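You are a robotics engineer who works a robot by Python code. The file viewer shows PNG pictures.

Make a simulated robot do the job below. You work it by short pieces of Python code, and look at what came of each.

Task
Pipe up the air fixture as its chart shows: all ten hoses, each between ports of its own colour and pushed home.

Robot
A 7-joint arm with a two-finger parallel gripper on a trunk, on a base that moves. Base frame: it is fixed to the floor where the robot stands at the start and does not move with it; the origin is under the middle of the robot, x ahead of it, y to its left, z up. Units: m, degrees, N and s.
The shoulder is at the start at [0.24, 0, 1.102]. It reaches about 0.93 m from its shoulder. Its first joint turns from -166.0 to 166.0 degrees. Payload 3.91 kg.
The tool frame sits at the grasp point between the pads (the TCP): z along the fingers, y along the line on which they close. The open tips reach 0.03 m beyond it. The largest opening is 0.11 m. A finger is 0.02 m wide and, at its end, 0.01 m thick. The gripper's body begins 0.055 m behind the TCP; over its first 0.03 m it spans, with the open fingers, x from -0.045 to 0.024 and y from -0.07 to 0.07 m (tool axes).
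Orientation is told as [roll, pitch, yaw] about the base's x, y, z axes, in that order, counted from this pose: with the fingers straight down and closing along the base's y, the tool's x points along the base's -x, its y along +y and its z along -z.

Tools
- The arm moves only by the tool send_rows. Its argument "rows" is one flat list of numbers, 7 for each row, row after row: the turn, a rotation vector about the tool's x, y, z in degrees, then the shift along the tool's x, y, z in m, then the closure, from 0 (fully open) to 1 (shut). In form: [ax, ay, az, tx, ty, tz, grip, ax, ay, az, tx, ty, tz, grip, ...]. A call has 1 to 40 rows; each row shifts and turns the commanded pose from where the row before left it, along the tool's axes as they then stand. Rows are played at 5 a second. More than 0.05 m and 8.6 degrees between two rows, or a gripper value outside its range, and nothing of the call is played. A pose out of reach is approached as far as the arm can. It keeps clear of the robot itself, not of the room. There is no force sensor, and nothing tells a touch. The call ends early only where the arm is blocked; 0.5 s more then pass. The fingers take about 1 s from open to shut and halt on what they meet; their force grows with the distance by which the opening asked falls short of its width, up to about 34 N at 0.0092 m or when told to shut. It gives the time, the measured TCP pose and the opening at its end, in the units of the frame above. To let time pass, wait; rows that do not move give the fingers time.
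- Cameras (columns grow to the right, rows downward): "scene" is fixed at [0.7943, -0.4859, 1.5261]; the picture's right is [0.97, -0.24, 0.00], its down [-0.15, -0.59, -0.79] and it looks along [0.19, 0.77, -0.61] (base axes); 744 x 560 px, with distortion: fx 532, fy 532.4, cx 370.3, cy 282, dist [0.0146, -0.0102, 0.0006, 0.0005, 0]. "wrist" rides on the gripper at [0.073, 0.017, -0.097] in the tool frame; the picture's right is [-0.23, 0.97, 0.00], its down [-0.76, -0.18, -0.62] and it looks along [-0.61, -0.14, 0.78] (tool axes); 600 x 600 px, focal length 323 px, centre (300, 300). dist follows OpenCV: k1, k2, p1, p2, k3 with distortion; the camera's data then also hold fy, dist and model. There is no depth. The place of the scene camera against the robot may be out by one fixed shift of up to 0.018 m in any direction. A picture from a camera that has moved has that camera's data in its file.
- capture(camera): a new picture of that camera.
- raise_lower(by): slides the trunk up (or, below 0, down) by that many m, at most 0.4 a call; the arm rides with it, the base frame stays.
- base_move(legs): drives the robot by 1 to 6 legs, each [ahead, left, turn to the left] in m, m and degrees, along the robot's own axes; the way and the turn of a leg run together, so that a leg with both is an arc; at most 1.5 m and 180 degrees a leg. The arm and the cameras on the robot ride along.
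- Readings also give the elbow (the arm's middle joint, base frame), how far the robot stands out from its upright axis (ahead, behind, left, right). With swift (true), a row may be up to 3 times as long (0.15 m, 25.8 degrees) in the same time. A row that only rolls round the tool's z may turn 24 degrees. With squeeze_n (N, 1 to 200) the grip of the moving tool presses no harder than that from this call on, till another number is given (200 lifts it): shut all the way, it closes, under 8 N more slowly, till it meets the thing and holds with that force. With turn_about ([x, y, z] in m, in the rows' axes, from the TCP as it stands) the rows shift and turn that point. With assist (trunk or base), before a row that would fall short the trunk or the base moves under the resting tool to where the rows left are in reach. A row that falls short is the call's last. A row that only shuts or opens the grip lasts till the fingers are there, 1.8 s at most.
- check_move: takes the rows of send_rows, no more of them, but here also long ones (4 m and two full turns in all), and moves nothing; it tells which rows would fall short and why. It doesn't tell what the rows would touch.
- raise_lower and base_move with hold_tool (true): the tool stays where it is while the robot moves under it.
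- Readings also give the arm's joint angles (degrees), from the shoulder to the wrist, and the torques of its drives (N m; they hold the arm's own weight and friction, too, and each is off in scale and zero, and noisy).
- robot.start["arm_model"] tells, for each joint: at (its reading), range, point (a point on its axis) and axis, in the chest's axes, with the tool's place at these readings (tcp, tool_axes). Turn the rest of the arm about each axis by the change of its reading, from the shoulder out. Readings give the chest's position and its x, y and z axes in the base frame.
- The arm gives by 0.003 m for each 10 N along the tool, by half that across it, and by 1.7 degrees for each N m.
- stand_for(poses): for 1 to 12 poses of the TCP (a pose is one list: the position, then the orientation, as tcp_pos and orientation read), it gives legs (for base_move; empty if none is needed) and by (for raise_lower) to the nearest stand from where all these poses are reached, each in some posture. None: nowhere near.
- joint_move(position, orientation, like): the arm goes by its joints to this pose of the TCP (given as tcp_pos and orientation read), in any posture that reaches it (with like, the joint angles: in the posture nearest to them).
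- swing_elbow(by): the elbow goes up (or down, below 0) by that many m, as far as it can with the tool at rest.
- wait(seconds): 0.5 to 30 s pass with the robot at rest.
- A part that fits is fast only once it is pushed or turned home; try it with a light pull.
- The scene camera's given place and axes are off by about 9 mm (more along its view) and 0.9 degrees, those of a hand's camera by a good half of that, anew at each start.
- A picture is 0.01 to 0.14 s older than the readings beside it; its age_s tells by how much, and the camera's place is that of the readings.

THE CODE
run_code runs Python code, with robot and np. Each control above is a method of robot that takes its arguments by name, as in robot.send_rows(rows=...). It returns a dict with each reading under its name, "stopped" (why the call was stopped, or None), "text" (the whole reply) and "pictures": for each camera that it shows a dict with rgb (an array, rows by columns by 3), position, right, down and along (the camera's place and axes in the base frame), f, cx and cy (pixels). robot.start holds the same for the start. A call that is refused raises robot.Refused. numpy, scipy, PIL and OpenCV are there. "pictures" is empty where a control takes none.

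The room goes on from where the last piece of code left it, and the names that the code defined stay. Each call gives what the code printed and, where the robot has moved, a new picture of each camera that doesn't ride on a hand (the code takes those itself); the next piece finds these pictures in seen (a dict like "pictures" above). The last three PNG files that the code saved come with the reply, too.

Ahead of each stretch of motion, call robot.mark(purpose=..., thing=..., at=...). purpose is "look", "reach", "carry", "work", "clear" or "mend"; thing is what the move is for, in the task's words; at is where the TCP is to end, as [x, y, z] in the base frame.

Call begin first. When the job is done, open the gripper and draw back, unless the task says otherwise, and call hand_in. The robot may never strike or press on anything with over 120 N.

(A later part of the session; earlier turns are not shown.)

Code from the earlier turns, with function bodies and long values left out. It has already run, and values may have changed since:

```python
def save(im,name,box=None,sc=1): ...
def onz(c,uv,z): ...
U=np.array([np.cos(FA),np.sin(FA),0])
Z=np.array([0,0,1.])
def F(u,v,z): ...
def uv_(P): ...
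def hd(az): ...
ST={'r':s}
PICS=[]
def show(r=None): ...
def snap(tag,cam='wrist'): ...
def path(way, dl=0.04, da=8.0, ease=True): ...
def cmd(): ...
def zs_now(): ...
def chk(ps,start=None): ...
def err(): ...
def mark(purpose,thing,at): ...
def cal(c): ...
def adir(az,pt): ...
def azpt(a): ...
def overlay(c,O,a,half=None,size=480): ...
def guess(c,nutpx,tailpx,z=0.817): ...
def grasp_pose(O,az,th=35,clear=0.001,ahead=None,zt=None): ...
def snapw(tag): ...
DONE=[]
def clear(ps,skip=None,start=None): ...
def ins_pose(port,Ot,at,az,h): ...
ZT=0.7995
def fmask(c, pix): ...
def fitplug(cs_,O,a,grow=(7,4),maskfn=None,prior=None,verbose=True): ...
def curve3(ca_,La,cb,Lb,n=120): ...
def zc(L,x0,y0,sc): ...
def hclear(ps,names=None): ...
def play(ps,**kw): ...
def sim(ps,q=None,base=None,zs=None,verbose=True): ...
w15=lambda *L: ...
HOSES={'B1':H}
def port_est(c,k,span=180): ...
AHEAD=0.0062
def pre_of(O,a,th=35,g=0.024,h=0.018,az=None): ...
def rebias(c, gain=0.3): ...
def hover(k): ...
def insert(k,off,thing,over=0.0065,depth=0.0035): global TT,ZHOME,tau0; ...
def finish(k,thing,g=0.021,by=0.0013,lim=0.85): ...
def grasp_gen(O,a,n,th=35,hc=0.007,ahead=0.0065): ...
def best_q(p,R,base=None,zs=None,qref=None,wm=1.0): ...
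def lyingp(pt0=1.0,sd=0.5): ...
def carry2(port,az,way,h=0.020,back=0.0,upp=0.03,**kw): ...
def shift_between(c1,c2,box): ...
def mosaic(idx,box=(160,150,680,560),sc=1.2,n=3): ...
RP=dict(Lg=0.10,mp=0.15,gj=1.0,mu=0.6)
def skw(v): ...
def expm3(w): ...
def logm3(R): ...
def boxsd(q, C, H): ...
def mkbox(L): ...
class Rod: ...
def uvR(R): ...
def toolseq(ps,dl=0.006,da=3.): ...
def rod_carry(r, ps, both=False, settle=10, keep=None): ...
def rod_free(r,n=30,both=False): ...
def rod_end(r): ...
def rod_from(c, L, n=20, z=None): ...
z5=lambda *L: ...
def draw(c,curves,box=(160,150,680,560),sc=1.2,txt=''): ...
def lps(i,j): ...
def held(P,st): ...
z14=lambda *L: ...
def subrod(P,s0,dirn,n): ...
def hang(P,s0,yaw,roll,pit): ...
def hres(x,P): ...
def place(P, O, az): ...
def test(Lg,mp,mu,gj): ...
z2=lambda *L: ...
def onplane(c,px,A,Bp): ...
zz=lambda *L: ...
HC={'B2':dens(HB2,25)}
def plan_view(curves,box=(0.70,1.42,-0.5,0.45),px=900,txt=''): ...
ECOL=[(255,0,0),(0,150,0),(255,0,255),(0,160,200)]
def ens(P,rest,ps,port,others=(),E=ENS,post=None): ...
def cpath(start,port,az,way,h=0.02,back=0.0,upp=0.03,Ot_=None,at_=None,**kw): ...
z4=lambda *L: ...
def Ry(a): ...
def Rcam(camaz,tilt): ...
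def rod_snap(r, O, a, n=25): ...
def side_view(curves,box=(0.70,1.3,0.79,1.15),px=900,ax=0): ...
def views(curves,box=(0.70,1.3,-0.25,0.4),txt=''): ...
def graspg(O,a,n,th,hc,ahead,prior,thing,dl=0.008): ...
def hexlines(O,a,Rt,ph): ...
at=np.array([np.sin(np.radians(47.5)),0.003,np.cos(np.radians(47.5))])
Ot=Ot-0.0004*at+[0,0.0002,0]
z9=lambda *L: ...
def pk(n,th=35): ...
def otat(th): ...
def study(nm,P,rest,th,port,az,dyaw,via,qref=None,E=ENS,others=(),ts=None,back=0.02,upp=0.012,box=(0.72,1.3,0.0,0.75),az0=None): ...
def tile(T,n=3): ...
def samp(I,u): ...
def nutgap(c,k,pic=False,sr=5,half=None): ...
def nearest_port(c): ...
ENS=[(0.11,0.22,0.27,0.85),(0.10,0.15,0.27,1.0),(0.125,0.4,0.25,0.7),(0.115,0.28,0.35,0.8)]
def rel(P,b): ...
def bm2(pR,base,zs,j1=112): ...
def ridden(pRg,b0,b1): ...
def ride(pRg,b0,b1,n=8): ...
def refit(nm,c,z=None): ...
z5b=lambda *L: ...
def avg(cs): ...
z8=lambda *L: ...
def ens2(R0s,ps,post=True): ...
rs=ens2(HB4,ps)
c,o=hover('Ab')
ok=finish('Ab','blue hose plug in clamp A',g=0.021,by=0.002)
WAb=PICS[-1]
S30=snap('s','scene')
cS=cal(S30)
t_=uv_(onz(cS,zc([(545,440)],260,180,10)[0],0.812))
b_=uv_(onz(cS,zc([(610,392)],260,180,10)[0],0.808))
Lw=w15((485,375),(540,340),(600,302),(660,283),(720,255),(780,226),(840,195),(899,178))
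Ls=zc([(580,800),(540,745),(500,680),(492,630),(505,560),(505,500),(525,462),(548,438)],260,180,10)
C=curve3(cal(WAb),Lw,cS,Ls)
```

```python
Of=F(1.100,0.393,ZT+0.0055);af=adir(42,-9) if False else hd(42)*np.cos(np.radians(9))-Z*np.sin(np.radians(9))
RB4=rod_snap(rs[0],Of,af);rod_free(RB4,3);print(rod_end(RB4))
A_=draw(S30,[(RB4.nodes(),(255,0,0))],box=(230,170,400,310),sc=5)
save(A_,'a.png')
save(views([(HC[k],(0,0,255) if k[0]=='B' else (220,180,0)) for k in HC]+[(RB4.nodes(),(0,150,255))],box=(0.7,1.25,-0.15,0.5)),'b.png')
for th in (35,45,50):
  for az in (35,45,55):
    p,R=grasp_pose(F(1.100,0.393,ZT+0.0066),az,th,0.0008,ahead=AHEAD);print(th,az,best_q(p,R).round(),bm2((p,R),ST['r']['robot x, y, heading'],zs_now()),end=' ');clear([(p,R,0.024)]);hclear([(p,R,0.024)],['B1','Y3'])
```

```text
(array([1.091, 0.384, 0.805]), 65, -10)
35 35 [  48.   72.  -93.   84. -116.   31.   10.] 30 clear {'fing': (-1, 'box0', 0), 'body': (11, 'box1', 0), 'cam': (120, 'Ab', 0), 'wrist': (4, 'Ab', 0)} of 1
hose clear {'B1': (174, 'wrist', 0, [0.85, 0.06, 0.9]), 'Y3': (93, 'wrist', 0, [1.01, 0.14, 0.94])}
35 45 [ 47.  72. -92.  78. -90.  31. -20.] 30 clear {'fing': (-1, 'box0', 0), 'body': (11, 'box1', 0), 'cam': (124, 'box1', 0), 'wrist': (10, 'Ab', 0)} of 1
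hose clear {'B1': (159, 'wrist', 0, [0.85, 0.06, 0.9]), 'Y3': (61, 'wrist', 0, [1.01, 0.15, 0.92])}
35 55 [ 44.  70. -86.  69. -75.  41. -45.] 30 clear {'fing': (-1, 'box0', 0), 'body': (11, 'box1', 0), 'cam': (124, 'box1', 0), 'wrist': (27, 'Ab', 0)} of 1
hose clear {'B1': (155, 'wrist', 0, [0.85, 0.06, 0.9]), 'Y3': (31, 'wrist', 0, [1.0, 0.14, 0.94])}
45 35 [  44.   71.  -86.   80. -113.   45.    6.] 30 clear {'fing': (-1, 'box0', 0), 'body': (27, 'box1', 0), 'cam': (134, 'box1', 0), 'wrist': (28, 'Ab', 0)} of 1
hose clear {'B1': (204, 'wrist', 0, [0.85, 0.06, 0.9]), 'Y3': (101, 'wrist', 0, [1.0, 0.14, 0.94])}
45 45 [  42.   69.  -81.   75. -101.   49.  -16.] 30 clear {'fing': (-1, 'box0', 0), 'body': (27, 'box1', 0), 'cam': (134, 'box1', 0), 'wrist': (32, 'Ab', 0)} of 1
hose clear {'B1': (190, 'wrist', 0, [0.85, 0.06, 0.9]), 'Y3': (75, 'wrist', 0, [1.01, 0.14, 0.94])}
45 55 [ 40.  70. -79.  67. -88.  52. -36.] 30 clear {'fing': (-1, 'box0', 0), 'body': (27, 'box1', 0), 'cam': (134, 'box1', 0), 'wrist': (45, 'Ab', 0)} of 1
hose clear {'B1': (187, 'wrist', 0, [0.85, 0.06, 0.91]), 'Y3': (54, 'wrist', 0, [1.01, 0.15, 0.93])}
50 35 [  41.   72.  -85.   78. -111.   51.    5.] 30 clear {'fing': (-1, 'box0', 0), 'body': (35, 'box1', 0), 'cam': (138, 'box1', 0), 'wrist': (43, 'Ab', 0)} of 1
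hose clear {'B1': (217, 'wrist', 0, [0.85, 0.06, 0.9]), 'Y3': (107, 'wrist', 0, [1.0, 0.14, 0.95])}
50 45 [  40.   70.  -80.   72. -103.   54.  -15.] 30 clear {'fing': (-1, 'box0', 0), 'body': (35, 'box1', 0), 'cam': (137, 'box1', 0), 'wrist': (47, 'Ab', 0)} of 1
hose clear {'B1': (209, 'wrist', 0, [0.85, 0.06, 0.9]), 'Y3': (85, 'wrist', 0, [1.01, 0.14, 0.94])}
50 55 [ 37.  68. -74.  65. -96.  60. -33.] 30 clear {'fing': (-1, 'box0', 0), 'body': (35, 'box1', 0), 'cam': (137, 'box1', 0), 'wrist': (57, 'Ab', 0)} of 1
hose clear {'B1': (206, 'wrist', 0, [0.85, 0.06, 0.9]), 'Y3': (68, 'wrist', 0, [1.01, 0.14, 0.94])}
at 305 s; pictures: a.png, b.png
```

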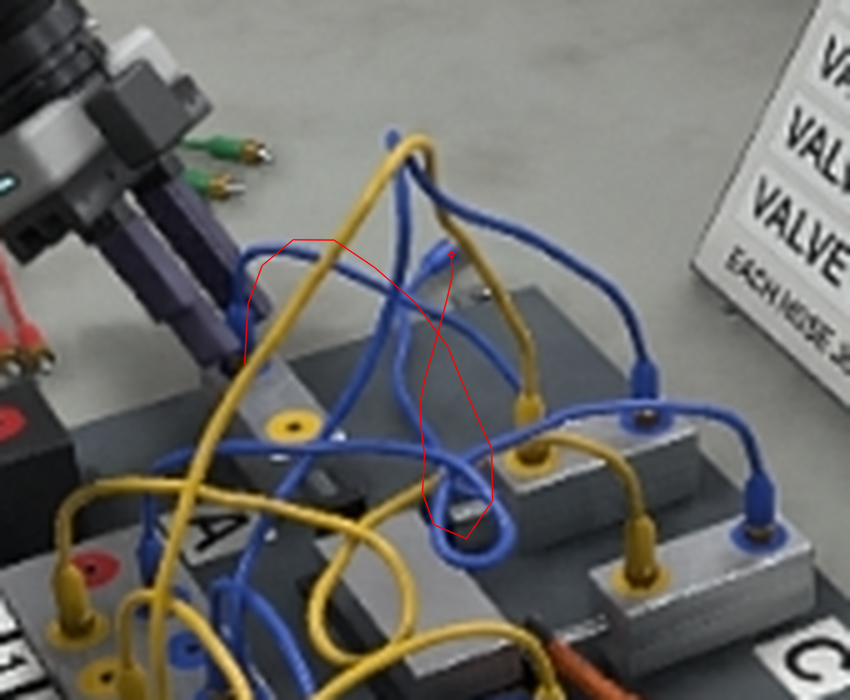

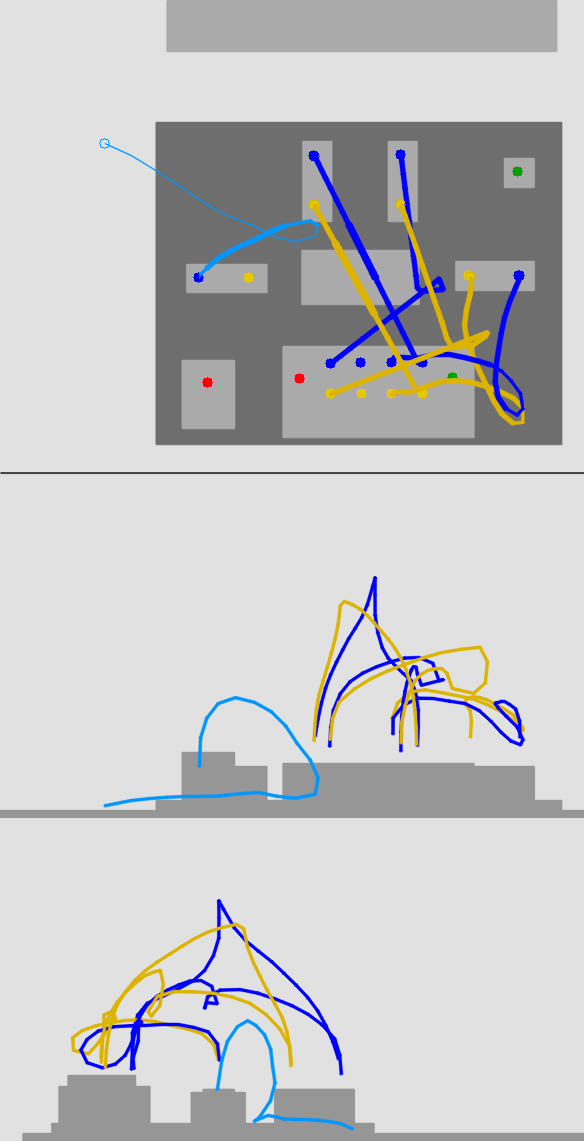

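```python
HOSES['B4']=np.array([F(*p) for p in RB4.nodes()[:12]])
p0,R0_,g=cmd();zt=R0_[:,2]
pre=pre_of(F(1.098,0.390,ZT+0.0066),hd(40),th=50,h=0.024)
w1=(p0-0.018*zt+0.003*Z,R0_,g);w2=(p0-0.04*zt+0.012*Z,R0_,0.024)
psA=path([cmd(),w1,w2,(F(0.915,0.36,0.965),Rcam(118,22),0.024),(F(0.99,0.39,0.95),Rcam(75,-15),0.024),(pre[0]+0.025*Z-0.012*hd(40),pre[1],0.024),pre],dl=0.035)
sim(psA);clear(psA[3:]);hclear(psA[3:]);print(chk(psA))
for p,R,g in psA: print(uv_(p).round(3),end=' ')
```

```text
n 19 q [  41.   73.  -82.   77. -105.   54.   -4.] margin 14 (j6 row 5) maxstep 7 arm clear 48 ('elbow', '1y', 18) elbow [0.66 0.1  1.  ]
clear {'fing': (23, 'box0', 15), 'body': (53, 'Ab', 15), 'cam': (161, 'box1', 15), 'wrist': (56, 'Ab', 15)} of 16
hose clear {'B2': (111, 'body', 14, [1.06, 0.14, 0.92]), 'Y2': (231, 'wrist', 14, [0.82, 0.06, 0.92]), 'B1': (213, 'wrist', 14, [0.85, 0.06, 0.91]), 'B3': (157, 'wrist', 14, [0.86, 0.11, 0.94]), 'Y1': (183, 'wrist', 14, [0.82, 0.12, 0.92]), 'Y3': (98, 'wrist', 14, [0.99, 0.13, 0.98]), 'B4': (35, 'wrist', 15, [0.97, 0.25, 0.92])}
every row is in reach
[0.923 0.301 0.9  ] [0.914 0.313 0.931] [0.914 0.337 0.953] [0.915 0.355 0.963] [0.916 0.363 0.965] [0.919 0.369 0.964] [0.927 0.375 0.963] [0.938 0.38  0.962] [0.952 0.385 0.959] [0.967 0.388 0.956] [0.98  0.39  0.953] [0.991 0.39  0.95 ] [1.001 0.388 0.945] [1.011 0.384 0.939] [1.022 0.378 0.93 ] [1.035 0.371 0.918] [1.051 0.364 0.898] [1.068 0.364 0.868] [1.073 0.369 0.853]
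at 305 s; pictures: scene
```

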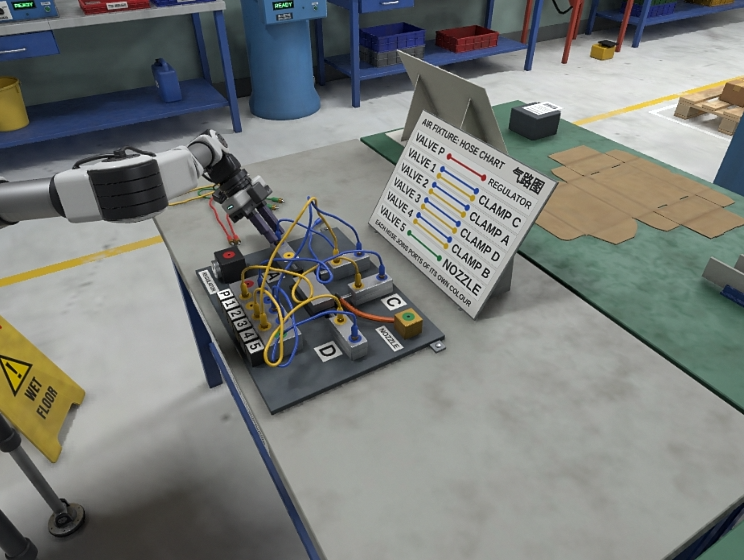

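```python
ps1=path([cmd(),w1,w2,(F(0.915,0.345,0.958),Rcam(127,33),0.024)],dl=0.03)
mark('clear','blue hose plug in clamp A',ps1[-1][0]);play(ps1);W31=snapw('up');S31=snap('up','scene')
ps2=path([cmd(),(F(0.99,0.39,0.955),Rcam(78,-12),0.024),(pre[0]+0.025*Z-0.012*hd(40),pre[1],0.024),pre],dl=0.04)
sim(ps2);clear(ps2);t=chk(ps2);print(t)
if t.startswith('every'):
    mark('reach','free plug of the blue hose',pre[0]);play(ps2);show();print(err())
c=snapw('pre');W32=c;S32=snap('pre','scene')
save(np.hstack([W31['rgb'],c['rgb']]),'a.png',None,1.5);save(S31['rgb'],'b.png',(230,170,400,310),6)
```

```text
n 17 q [  41.   72.  -81.   77. -107.   55.   -5.] margin 15 (j6 row 2) maxstep 6 arm clear 44 ('elbow', '1y', 16) elbow [0.66 0.1  0.99]
clear {'fing': (23, 'box0', 16), 'body': (53, 'Ab', 16), 'cam': (161, 'box1', 16), 'wrist': (56, 'Ab', 16)} of 17
every row is in reach
t 310.5 uvz [1.0733 0.3679 0.8518] ori [-0.1, 39.7, -123.6] gap 0.0234 q [41.1, 71.5, -80.1, 75.8, -106.4, 55.1, -6.0] elbow [0.6616 0.1021 0.9937] base [0.0488, 0.3011, 19.0] chest z 1.1016 stopped None
(array([ 0.2207, -1.1523, -1.2691]), array([ 0.1641, -0.3001, -0.0765]))
at 310 s; pictures: scene, a.png, b.png
```

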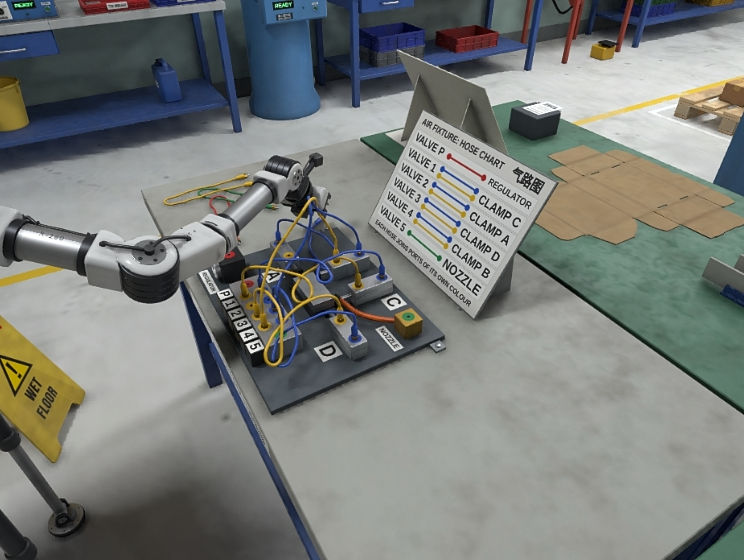

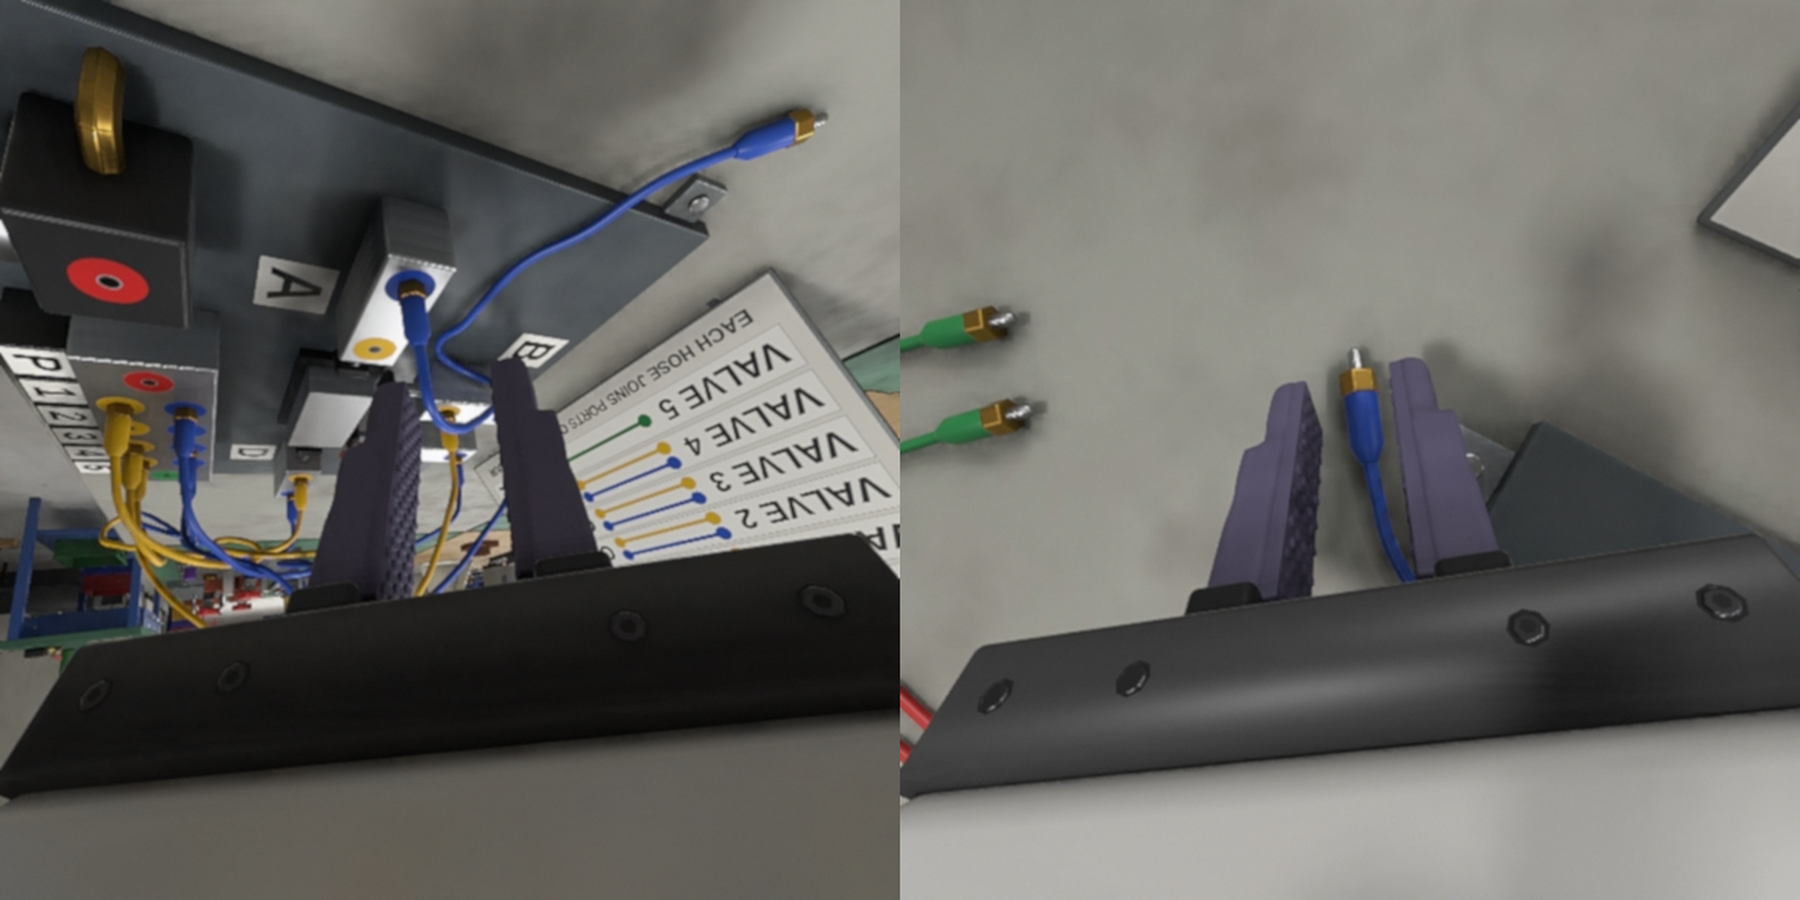

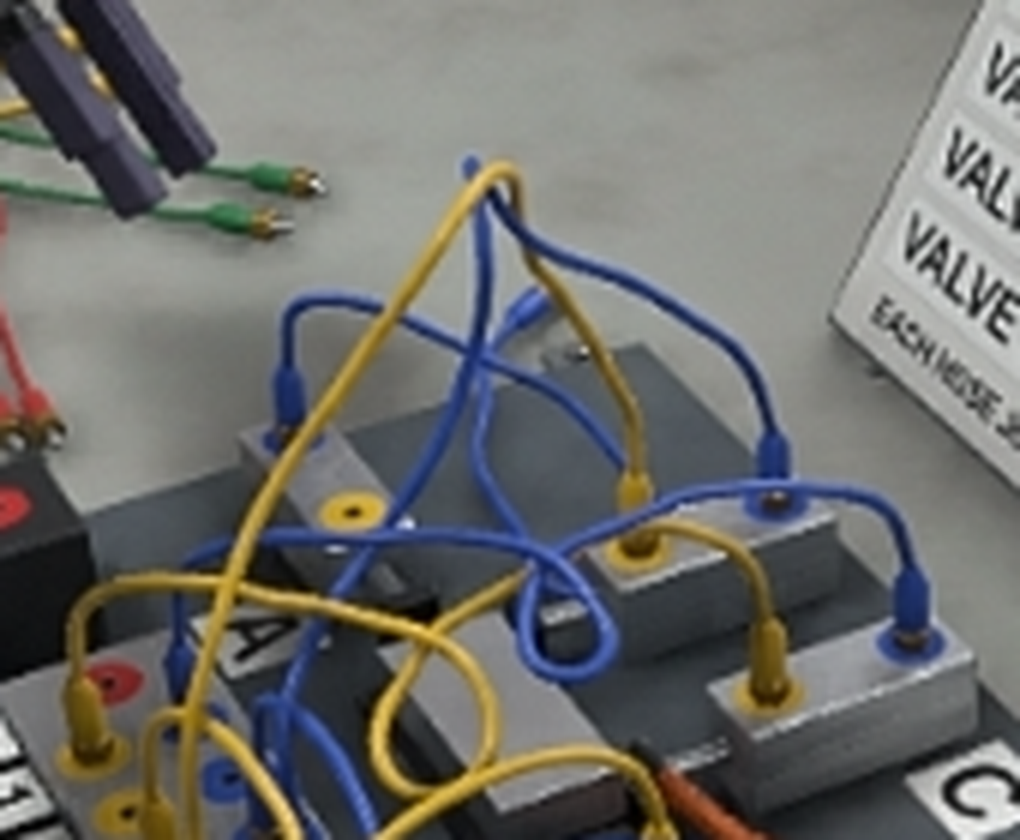

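```python
print(rebias(c))
O,a=guess(cal(c),w15((457,380))[0],w15((468,460))[0],0.808)
O,a=fitplug([cal(c),cal(W31)],O,a,prior=lambda x:np.array([(x[2]-(ZT+0.006))/0.001]),maskfn=fmask)
O1,a1=fitplug([cal(c)],O,a,prior=lyingp(azpt(a)[1],1.5),maskfn=fmask)
save(np.hstack([overlay(cal(c),O1,a1,half=40,size=640),overlay(cal(W31),O,a,half=40,size=640)]),'a.png')
pg,Rg,_=grasp_gen(O1,a1,Z,47,0.0065,0.006);clear([(pg,Rg,0.024)]);print(uv_(pg),uv_(cmd()[0]))
```

```text
[ 0.1934 -1.1665 -0.7972]
O [1.0973 0.3876 0.805 ] az,pitch [38.5 -7.5] sd [0.5 0.3 0.4] [0.2 0.3] shift [ 1.9 -0.3 -0.2  0.2]
O [1.0966 0.3883 0.8061] az,pitch [38.7 -7.5] sd [0.1 0.1 0.1] [0.2 0.9] shift []
clear {'fing': (1, 'box0', 0), 'body': (43, 'box1', 0), 'cam': (141, 'box1', 0), 'wrist': (53, 'Ab', 0)} of 1
[1.0732 0.3695 0.8319] [1.0731 0.3687 0.8528]
at 310 s; pictures: a.png
```

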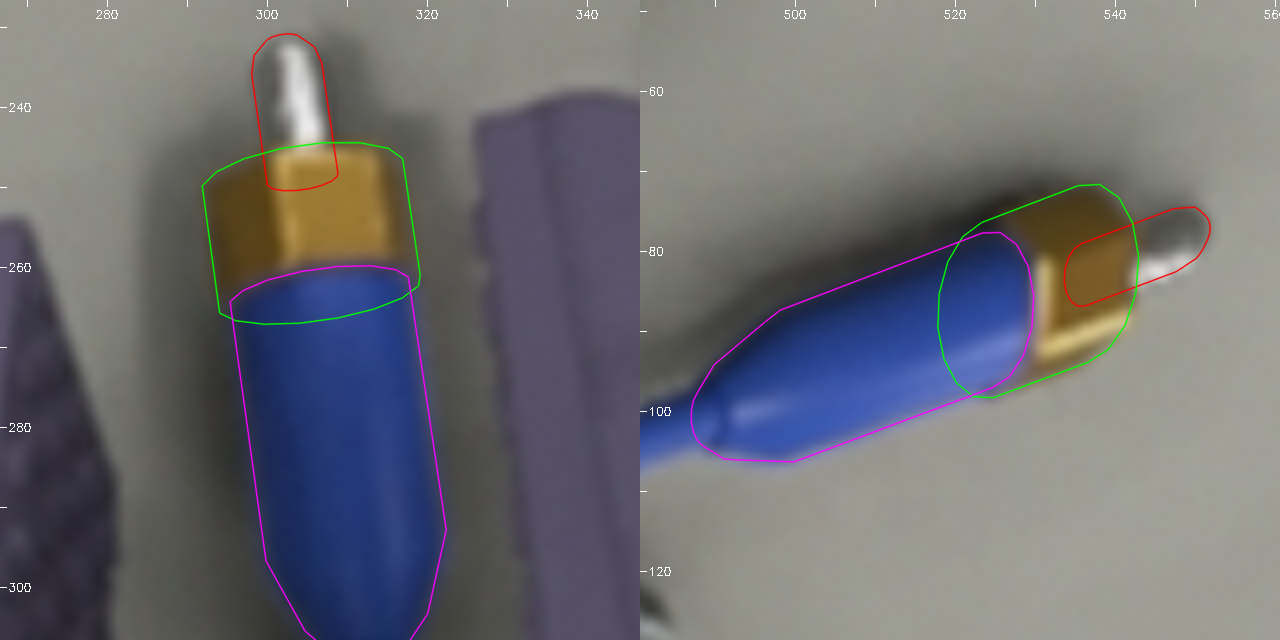

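```python
tab=np.array([uv_(onz(cal(W31),p,0.803)) for p in w15((695,177),(727,188),(698,220),(667,210))]);print(tab.round(3))
pg,Rg,_=grasp_gen(O1,a1,Z,43,0.0065,0.006)
fp=np.array([uv_(pg+Rg@[x,y,0.0295]) for x in(-.0096,.0096) for y in(-.022,.022)]);print(fp.round(3))
if fp[:,1].min()>tab[:,1].max()+0.002:
    graspg(O1,a1,Z,43,0.0065,0.006,lyingp(-7.5,1.0),'free plug of the blue hose')
```

```text
[[1.074 0.348 0.803]
 [1.098 0.349 0.803]
 [1.102 0.328 0.803]
 [1.078 0.327 0.803]]
[[1.067 0.393 0.802]
 [1.095 0.359 0.802]
 [1.079 0.402 0.814]
 [1.106 0.368 0.814]]
clear {'fing': (1, 'box0', 0), 'body': (37, 'box1', 0), 'cam': (139, 'box1', 0), 'wrist': (45, 'Ab', 0)} of 1
t 312.3 uvz [1.0736 0.3699 0.8305] ori [-0.2, 39.6, -125.0] gap 0.0113 q [40.8, 70.2, -81.4, 75.2, -108.6, 53.4, -4.2] elbow [0.659  0.1083 0.9833] base [0.0489, 0.3011, 19.0] chest z 1.1016 stopped None
(array([ 1.2525,  1.0386, -0.5069]), array([0.1942, 0.1179, 0.0069]))
O [1.0962 0.3885 0.806 ] az,pitch [38.4 -6. ] sd [0.1 0.1 0.1] [0.2 0.7] shift []
in hand [ 7.5 -0.2 38.4] [0.701  0.0058 0.7131] theta 44.5
at 312 s; pictures: scene, b.png
```

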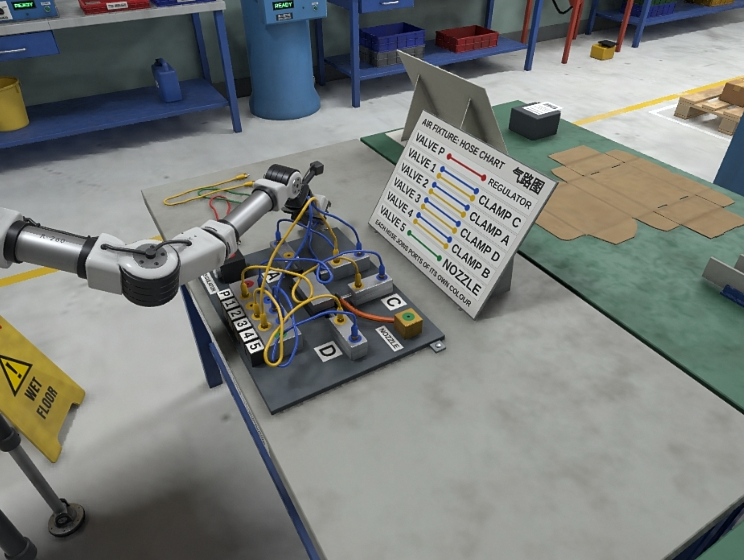

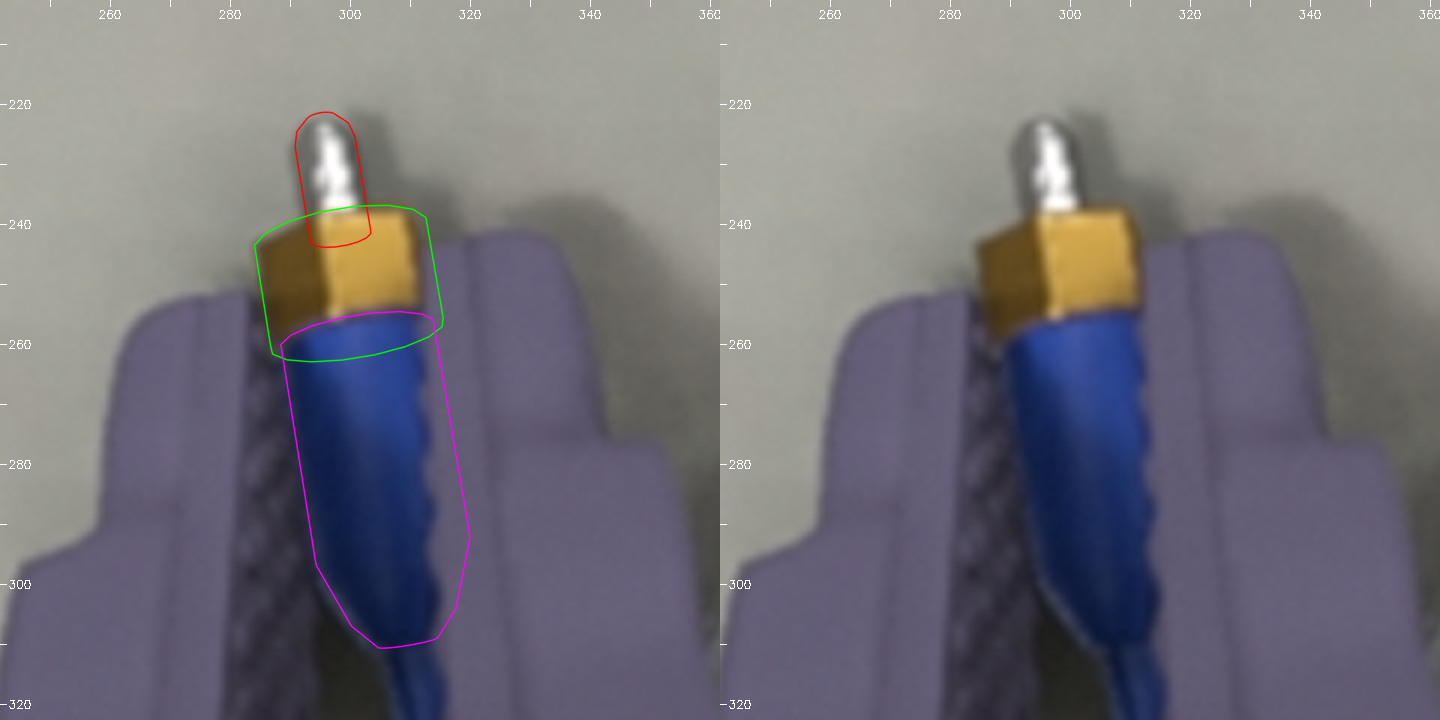

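```python
p0,R0_,_=cmd();u0,v0,z0=uv_(p0);Oh=p0+R0_@Ot;ah=R0_@at
RS4=[]
for e,r in zip(ENS,rs):
    RP.update(zip(('Lg','mp','mu','gj'),e));RS4.append(rod_snap(r,Oh,ah))
RP.update(zip(('Lg','mp','mu','gj'),ENS[0]))
def ens3(R0s,ps,others=(),n=4):
    out=[];h=(ps[-1][0]-0.02*Z,ps[-1][1],0)
    for e,r0 in list(zip(ENS,R0s))[:n]:
        RP.update(zip(('Lg','mp','mu','gj'),e));r=r0.copy();r.done=list(DONE);r.others=list(others);rod_carry(r,[cmd()]+list(ps)+[h],both=True,settle=8);rod_free(r,15,both=True);out.append(r)
    RP.update(zip(('Lg','mp','mu','gj'),ENS[0]));return out
HCV=lambda:[(HC[k],dict(B=(150,150,255),Y=(230,210,120),R=(255,150,150),G=(120,200,120))[k[0]]) for k in HC]
opts={'a':[((u0,v0,0.868),Rcam(42,-36)),((1.03,0.385,0.97),Rcam(80,-12)),((0.92,0.34,1.05),Rcam(125,18)),((0.80,0.19,1.03),Rcam(165,38)),((0.762,0.11,0.96),Rcam(178,44))],
      'b':[((u0,v0,0.868),Rcam(42,-36)),((1.0,0.35,1.02),Rcam(85,-8)),((0.89,0.27,1.11),Rcam(130,20)),((0.79,0.15,1.06),Rcam(168,38)),((0.762,0.105,0.96),Rcam(178,44))]}
T=[];PSo={}
for k,way in opts.items():
    ps=carry2('2b',0,way,back=0.045,upp=0.008);PSo[k]=ps;sim(ps);clear(ps[2:]);hclear(ps,['B1','Y3','B3','Y1','Y2','B2'])
    o_=ens3(RS4,ps);T.append(views(HCV()+[(r.nodes(),c_) for r,c_ in zip(o_,ECOL)],box=(0.7,1.15,-0.1,0.45),txt=k))
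save(np.hstack(T),'a.png')
```

```text
n 26 q [ 100.   79.  -94.  130. -128.   58. -140.] margin 4 (j4 row 21) maxstep 11 arm clear 48 ('elbow', '1y', 0) elbow [ 0.36 -0.07  1.03]
clear {'fing': (10, '1y', 22), 'body': (56, '1y', 23), 'cam': (80, 'box2', 23), 'wrist': (119, 'box2', 23)} of 24
hose clear {'B2': (41, 'fing', 25, [0.85, 0.04, 0.91]), 'Y2': (11, 'fing', 25, [0.81, 0.06, 0.9]), 'B1': (19, 'fing', 25, [0.85, 0.06, 0.89]), 'B3': (15, 'fing', 25, [0.85, 0.13, 0.91]), 'Y1': (2, 'fing', 25, [0.82, 0.12, 0.92]), 'Y3': (32, 'body', 25, [0.83, 0.05, 0.95])}
n 26 q [ 100.   71.  -90.  130. -129.   64. -146.] margin 5 (j4 row 22) maxstep 10 arm clear 48 ('elbow', '1y', 0) elbow [ 0.36 -0.06  0.98]
clear {'fing': (10, '1y', 22), 'body': (56, '1y', 23), 'cam': (80, 'box2', 23), 'wrist': (119, 'box2', 23)} of 24
hose clear {'B2': (41, 'fing', 25, [0.85, 0.04, 0.91]), 'Y2': (11, 'fing', 25, [0.81, 0.06, 0.9]), 'B1': (19, 'fing', 25, [0.85, 0.06, 0.89]), 'B3': (15, 'fing', 25, [0.85, 0.13, 0.91]), 'Y1': (2, 'fing', 25, [0.82, 0.12, 0.92]), 'Y3': (32, 'body', 25, [0.83, 0.05, 0.95])}
at 312 s; pictures: a.png
```

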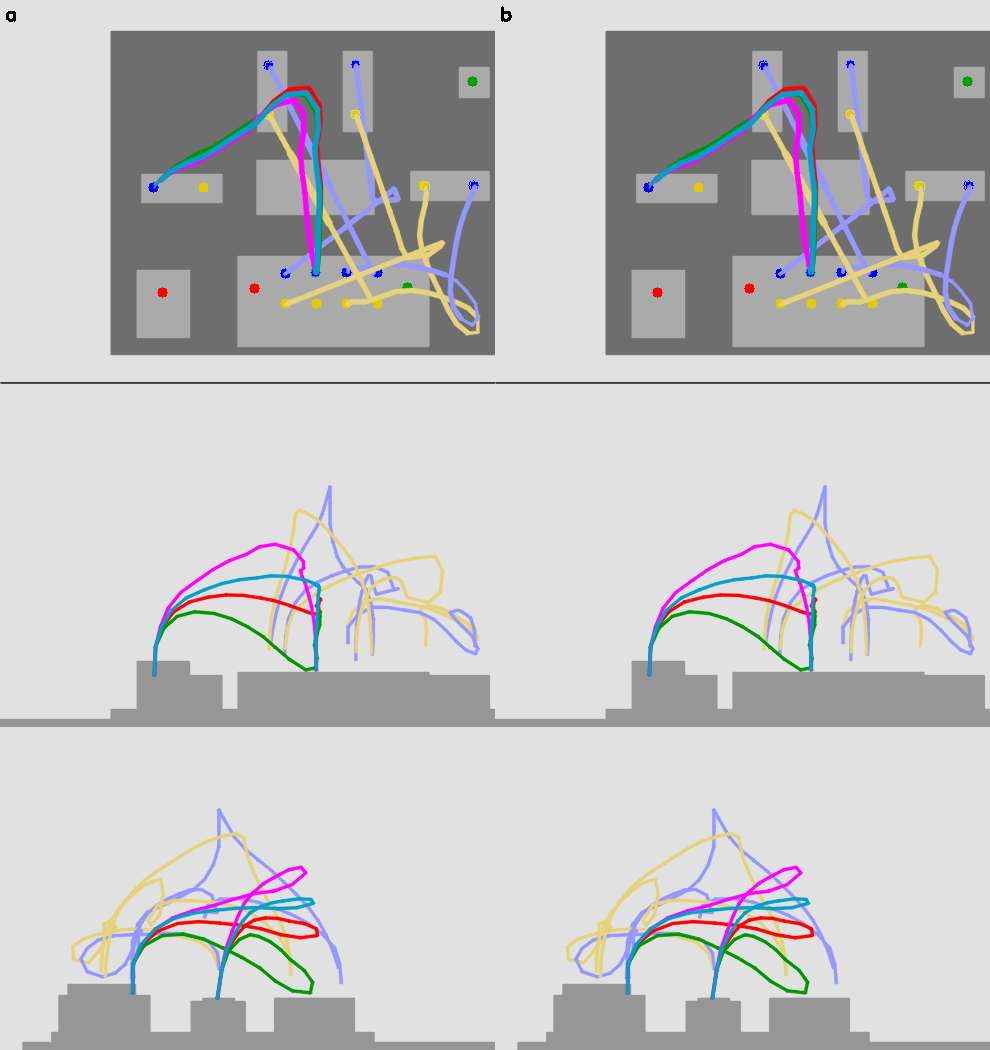

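```python
ph,Rh=ins_pose('2b',Ot,at,0,0.020);print(uv_(ph))
pf=ph-0.048*U+0.004*Z
way=[((u0,v0,0.868),Rcam(42,-36)),((1.03,0.385,0.97),Rcam(80,-12)),((0.92,0.34,1.05),Rcam(125,18)),((0.81,0.20,1.04),Rcam(165,36)),((0.776,0.112,0.975),Rcam(178,43))]
ps=path([cmd()]+[(F(*p),R,0) for p,R in way]+[(pf,Rh,0)])
sim(ps+[(ph,Rh,0)]);clear(ps[2:]);hclear(ps,['B1','Y3','B3','Y1','Y2','B2']);t=chk(ps+path([ps[-1],(ph,Rh,0)]));print(t)
if t.startswith('every'):
    mark('carry','blue hose plug to valve 2',ph);play(ps);show();print(err())
    c=snapw('front');W33=c;S33=snap('front','scene');save(c['rgb'],'a.png',None,1.8);save(S33['rgb'],'b.png',(160,150,420,380),5)
```

```text
[0.8252 0.0993 0.9048]
n 26 q [ 100.   77.  -93.  130. -128.   60. -141.] margin 7 (j4 row 21) maxstep 11 arm clear 48 ('elbow', '1y', 0) elbow [ 0.36 -0.07  1.02]
clear {'fing': (15, '1y', 22), 'body': (88, 'box2', 22), 'cam': (122, 'box2', 22), 'wrist': (127, 'Ab', 0)} of 23
hose clear {'B2': (63, 'fing', 24, [0.85, 0.04, 0.89]), 'Y2': (20, 'fing', 24, [0.81, 0.06, 0.89]), 'B1': (48, 'fing', 24, [0.85, 0.06, 0.89]), 'B3': (45, 'fing', 24, [0.85, 0.13, 0.89]), 'Y1': (15, 'fing', 23, [0.82, 0.13, 0.92]), 'Y3': (47, 'fing', 24, [0.82, 0.04, 0.9])}
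every row is in reach
t 317.7 uvz [0.7763 0.099  0.909 ] ori [-0.4, -44.5, 16.6] gap 0.0113 q [107.7, 81.1, -94.7, 137.2, -126.5, 56.9, -140.1] elbow [ 0.3112 -0.0638  1.0405] base [0.0488, 0.3011, 19.0] chest z 1.0982 stopped None
(array([-0.9247, -0.3088,  0.1879]), array([ 0.0671,  0.0078, -0.0935]))
at 318 s; pictures: scene, a.png, b.png
```

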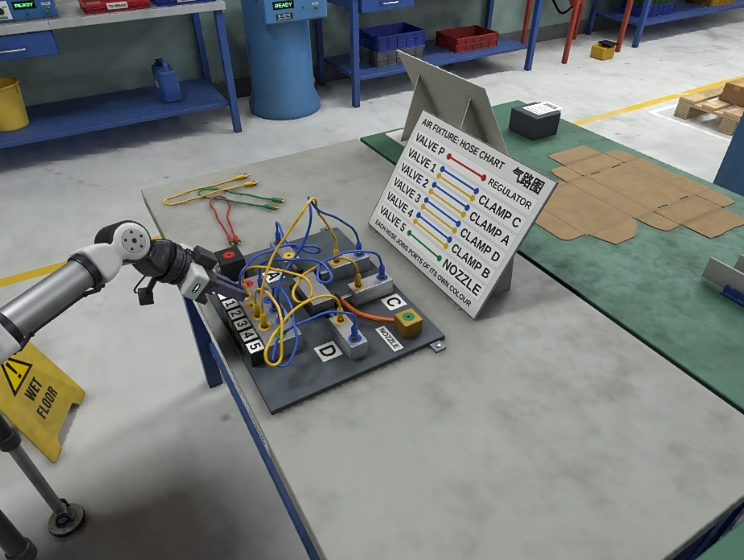

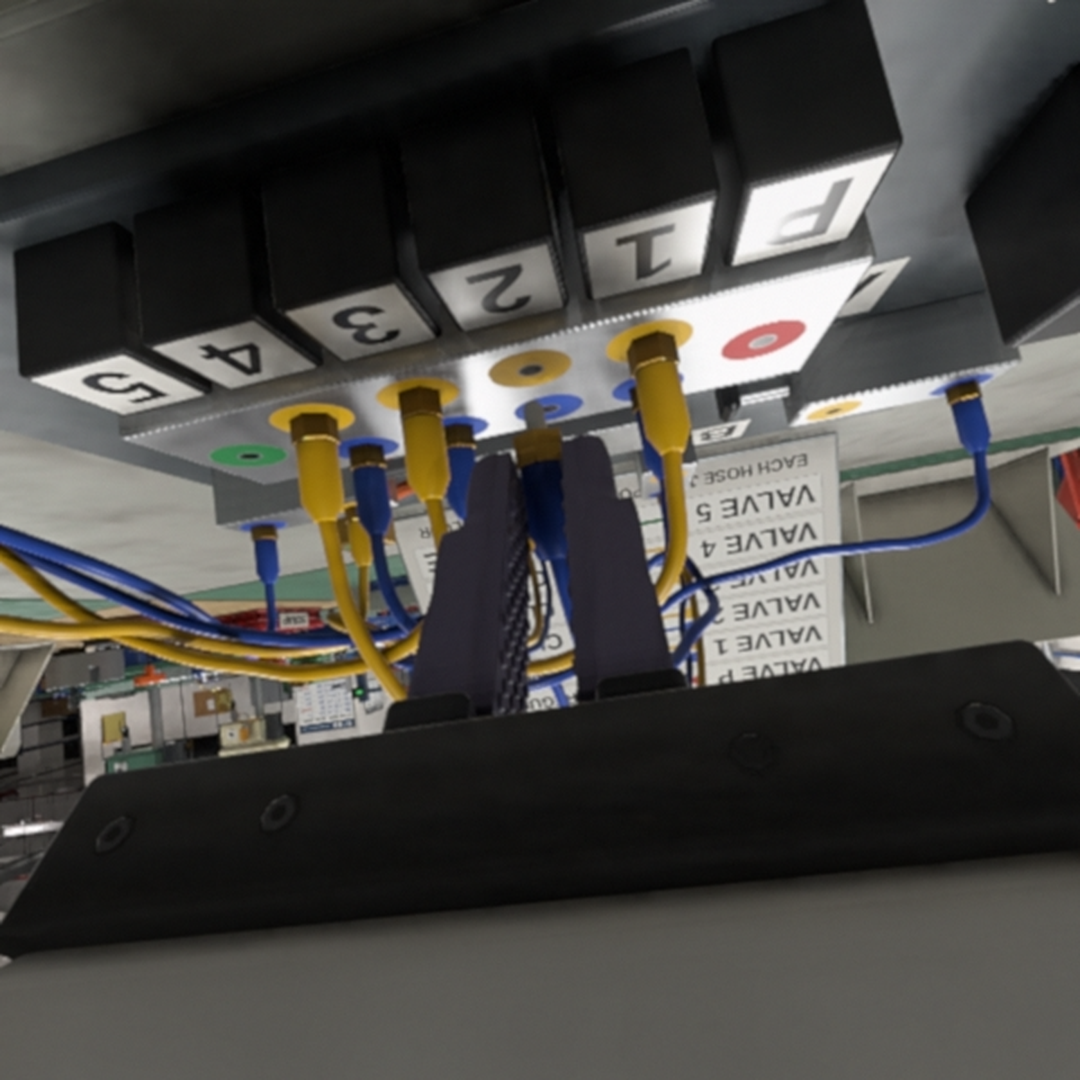

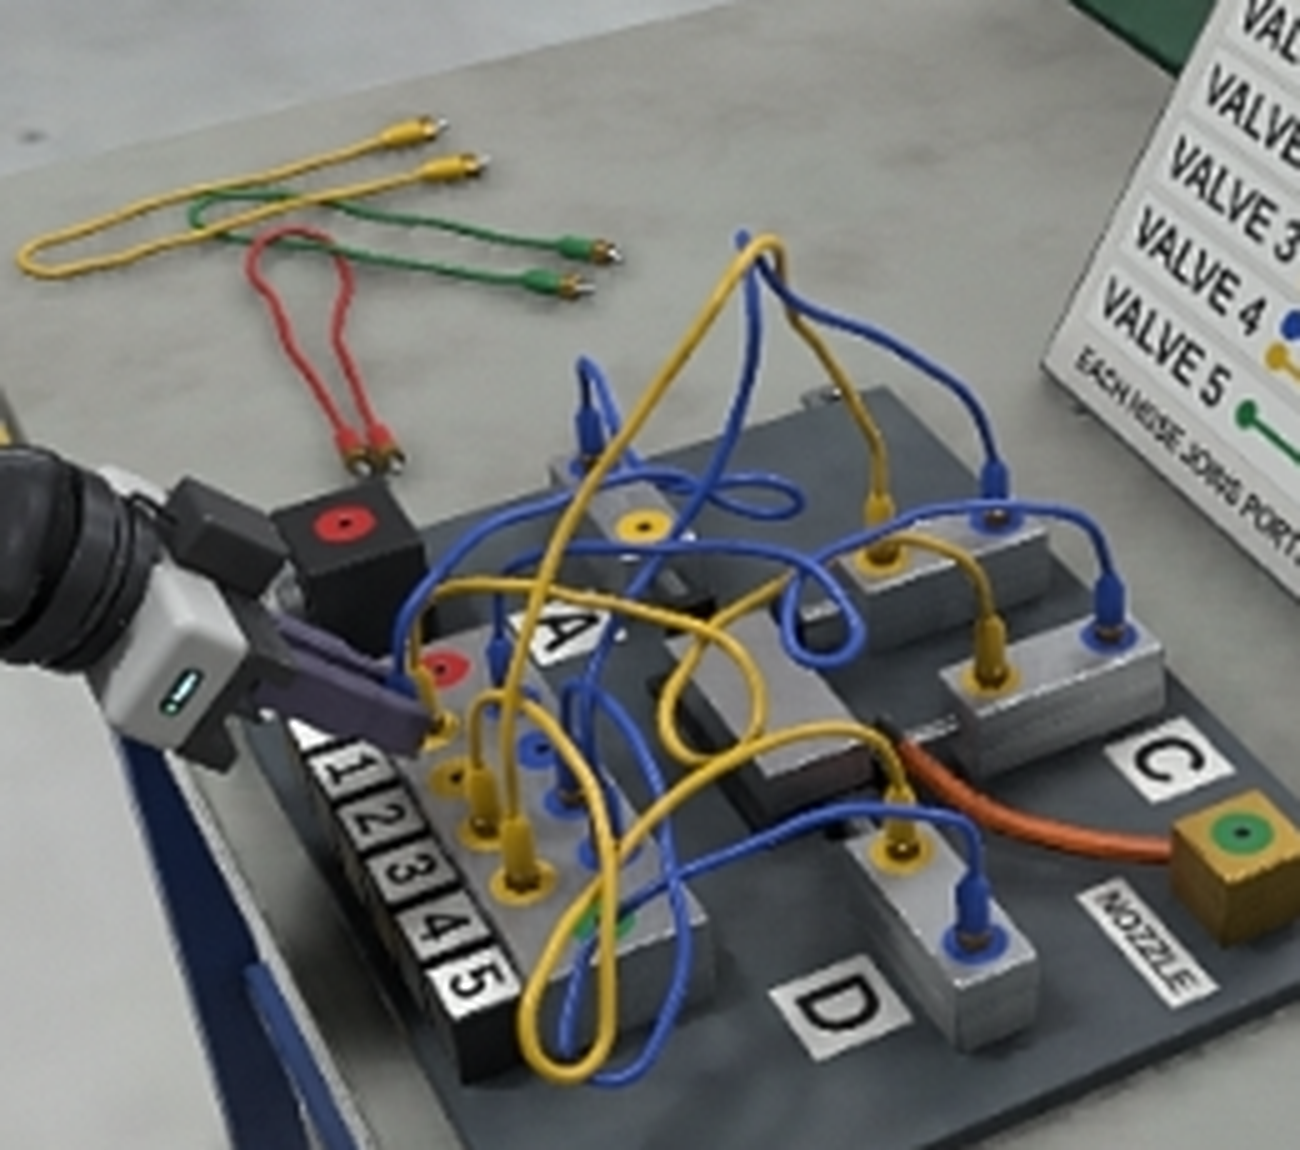

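```python
for k in ('2y','2b','5','P'): port_est(c,k)
print([(k,nutgap(c,k)) for k in ('1y','3y','4y','4b')])
ps=path([cmd(),(ph,Rh,0)],dl=0.016);play(ps);show();print(err())
c,o=hover('2b');S34=PICS[-1];save(S34['rgb'],'b.png',(160,150,420,380),5)
```

```text
port 2y shift px [-1.3  0.1] contrast 41 est-map [-0.1 -0.7 -0.1]
port 2b shift px [-1.4  0.2] contrast 28 est-map [-0.1 -0.9 -0. ]
port 5 shift px [-2.   0.3] contrast 25 est-map [-0.6 -1.   0.1]
port P shift px [-0.3 -0. ] contrast 44 est-map [ 0.  -0.1 -0. ]
[('1y', (np.float64(0.4), 24, 0.9)), ('3y', (np.float64(0.1), 23, 0.83)), ('4y', (np.float64(0.45), 21, 1.03)), ('4b', (np.float64(0.75), 19, 0.65))]
t 319.3 uvz [0.8271 0.1004 0.9051] ori [-0.4, -44.5, 16.6] gap 0.0112 q [99.5, 80.5, -93.5, 130.0, -127.1, 57.4, -139.2] elbow [ 0.3644 -0.0671  1.0364] base [0.0488, 0.3011, 19.0] chest z 1.0969 stopped None
(array([1.9083, 1.0799, 0.2879]), array([ 0.0671,  0.0078, -0.0935]))
port 2b shift px [-1.5 -0.3] contrast 33 est-map [-0.2 -0.7 -0.2]
tip-port [ 0.7  1.2 10.6] tilt [ 0.  -0.1]
at 319 s; pictures: scene, a.png, b.png
```

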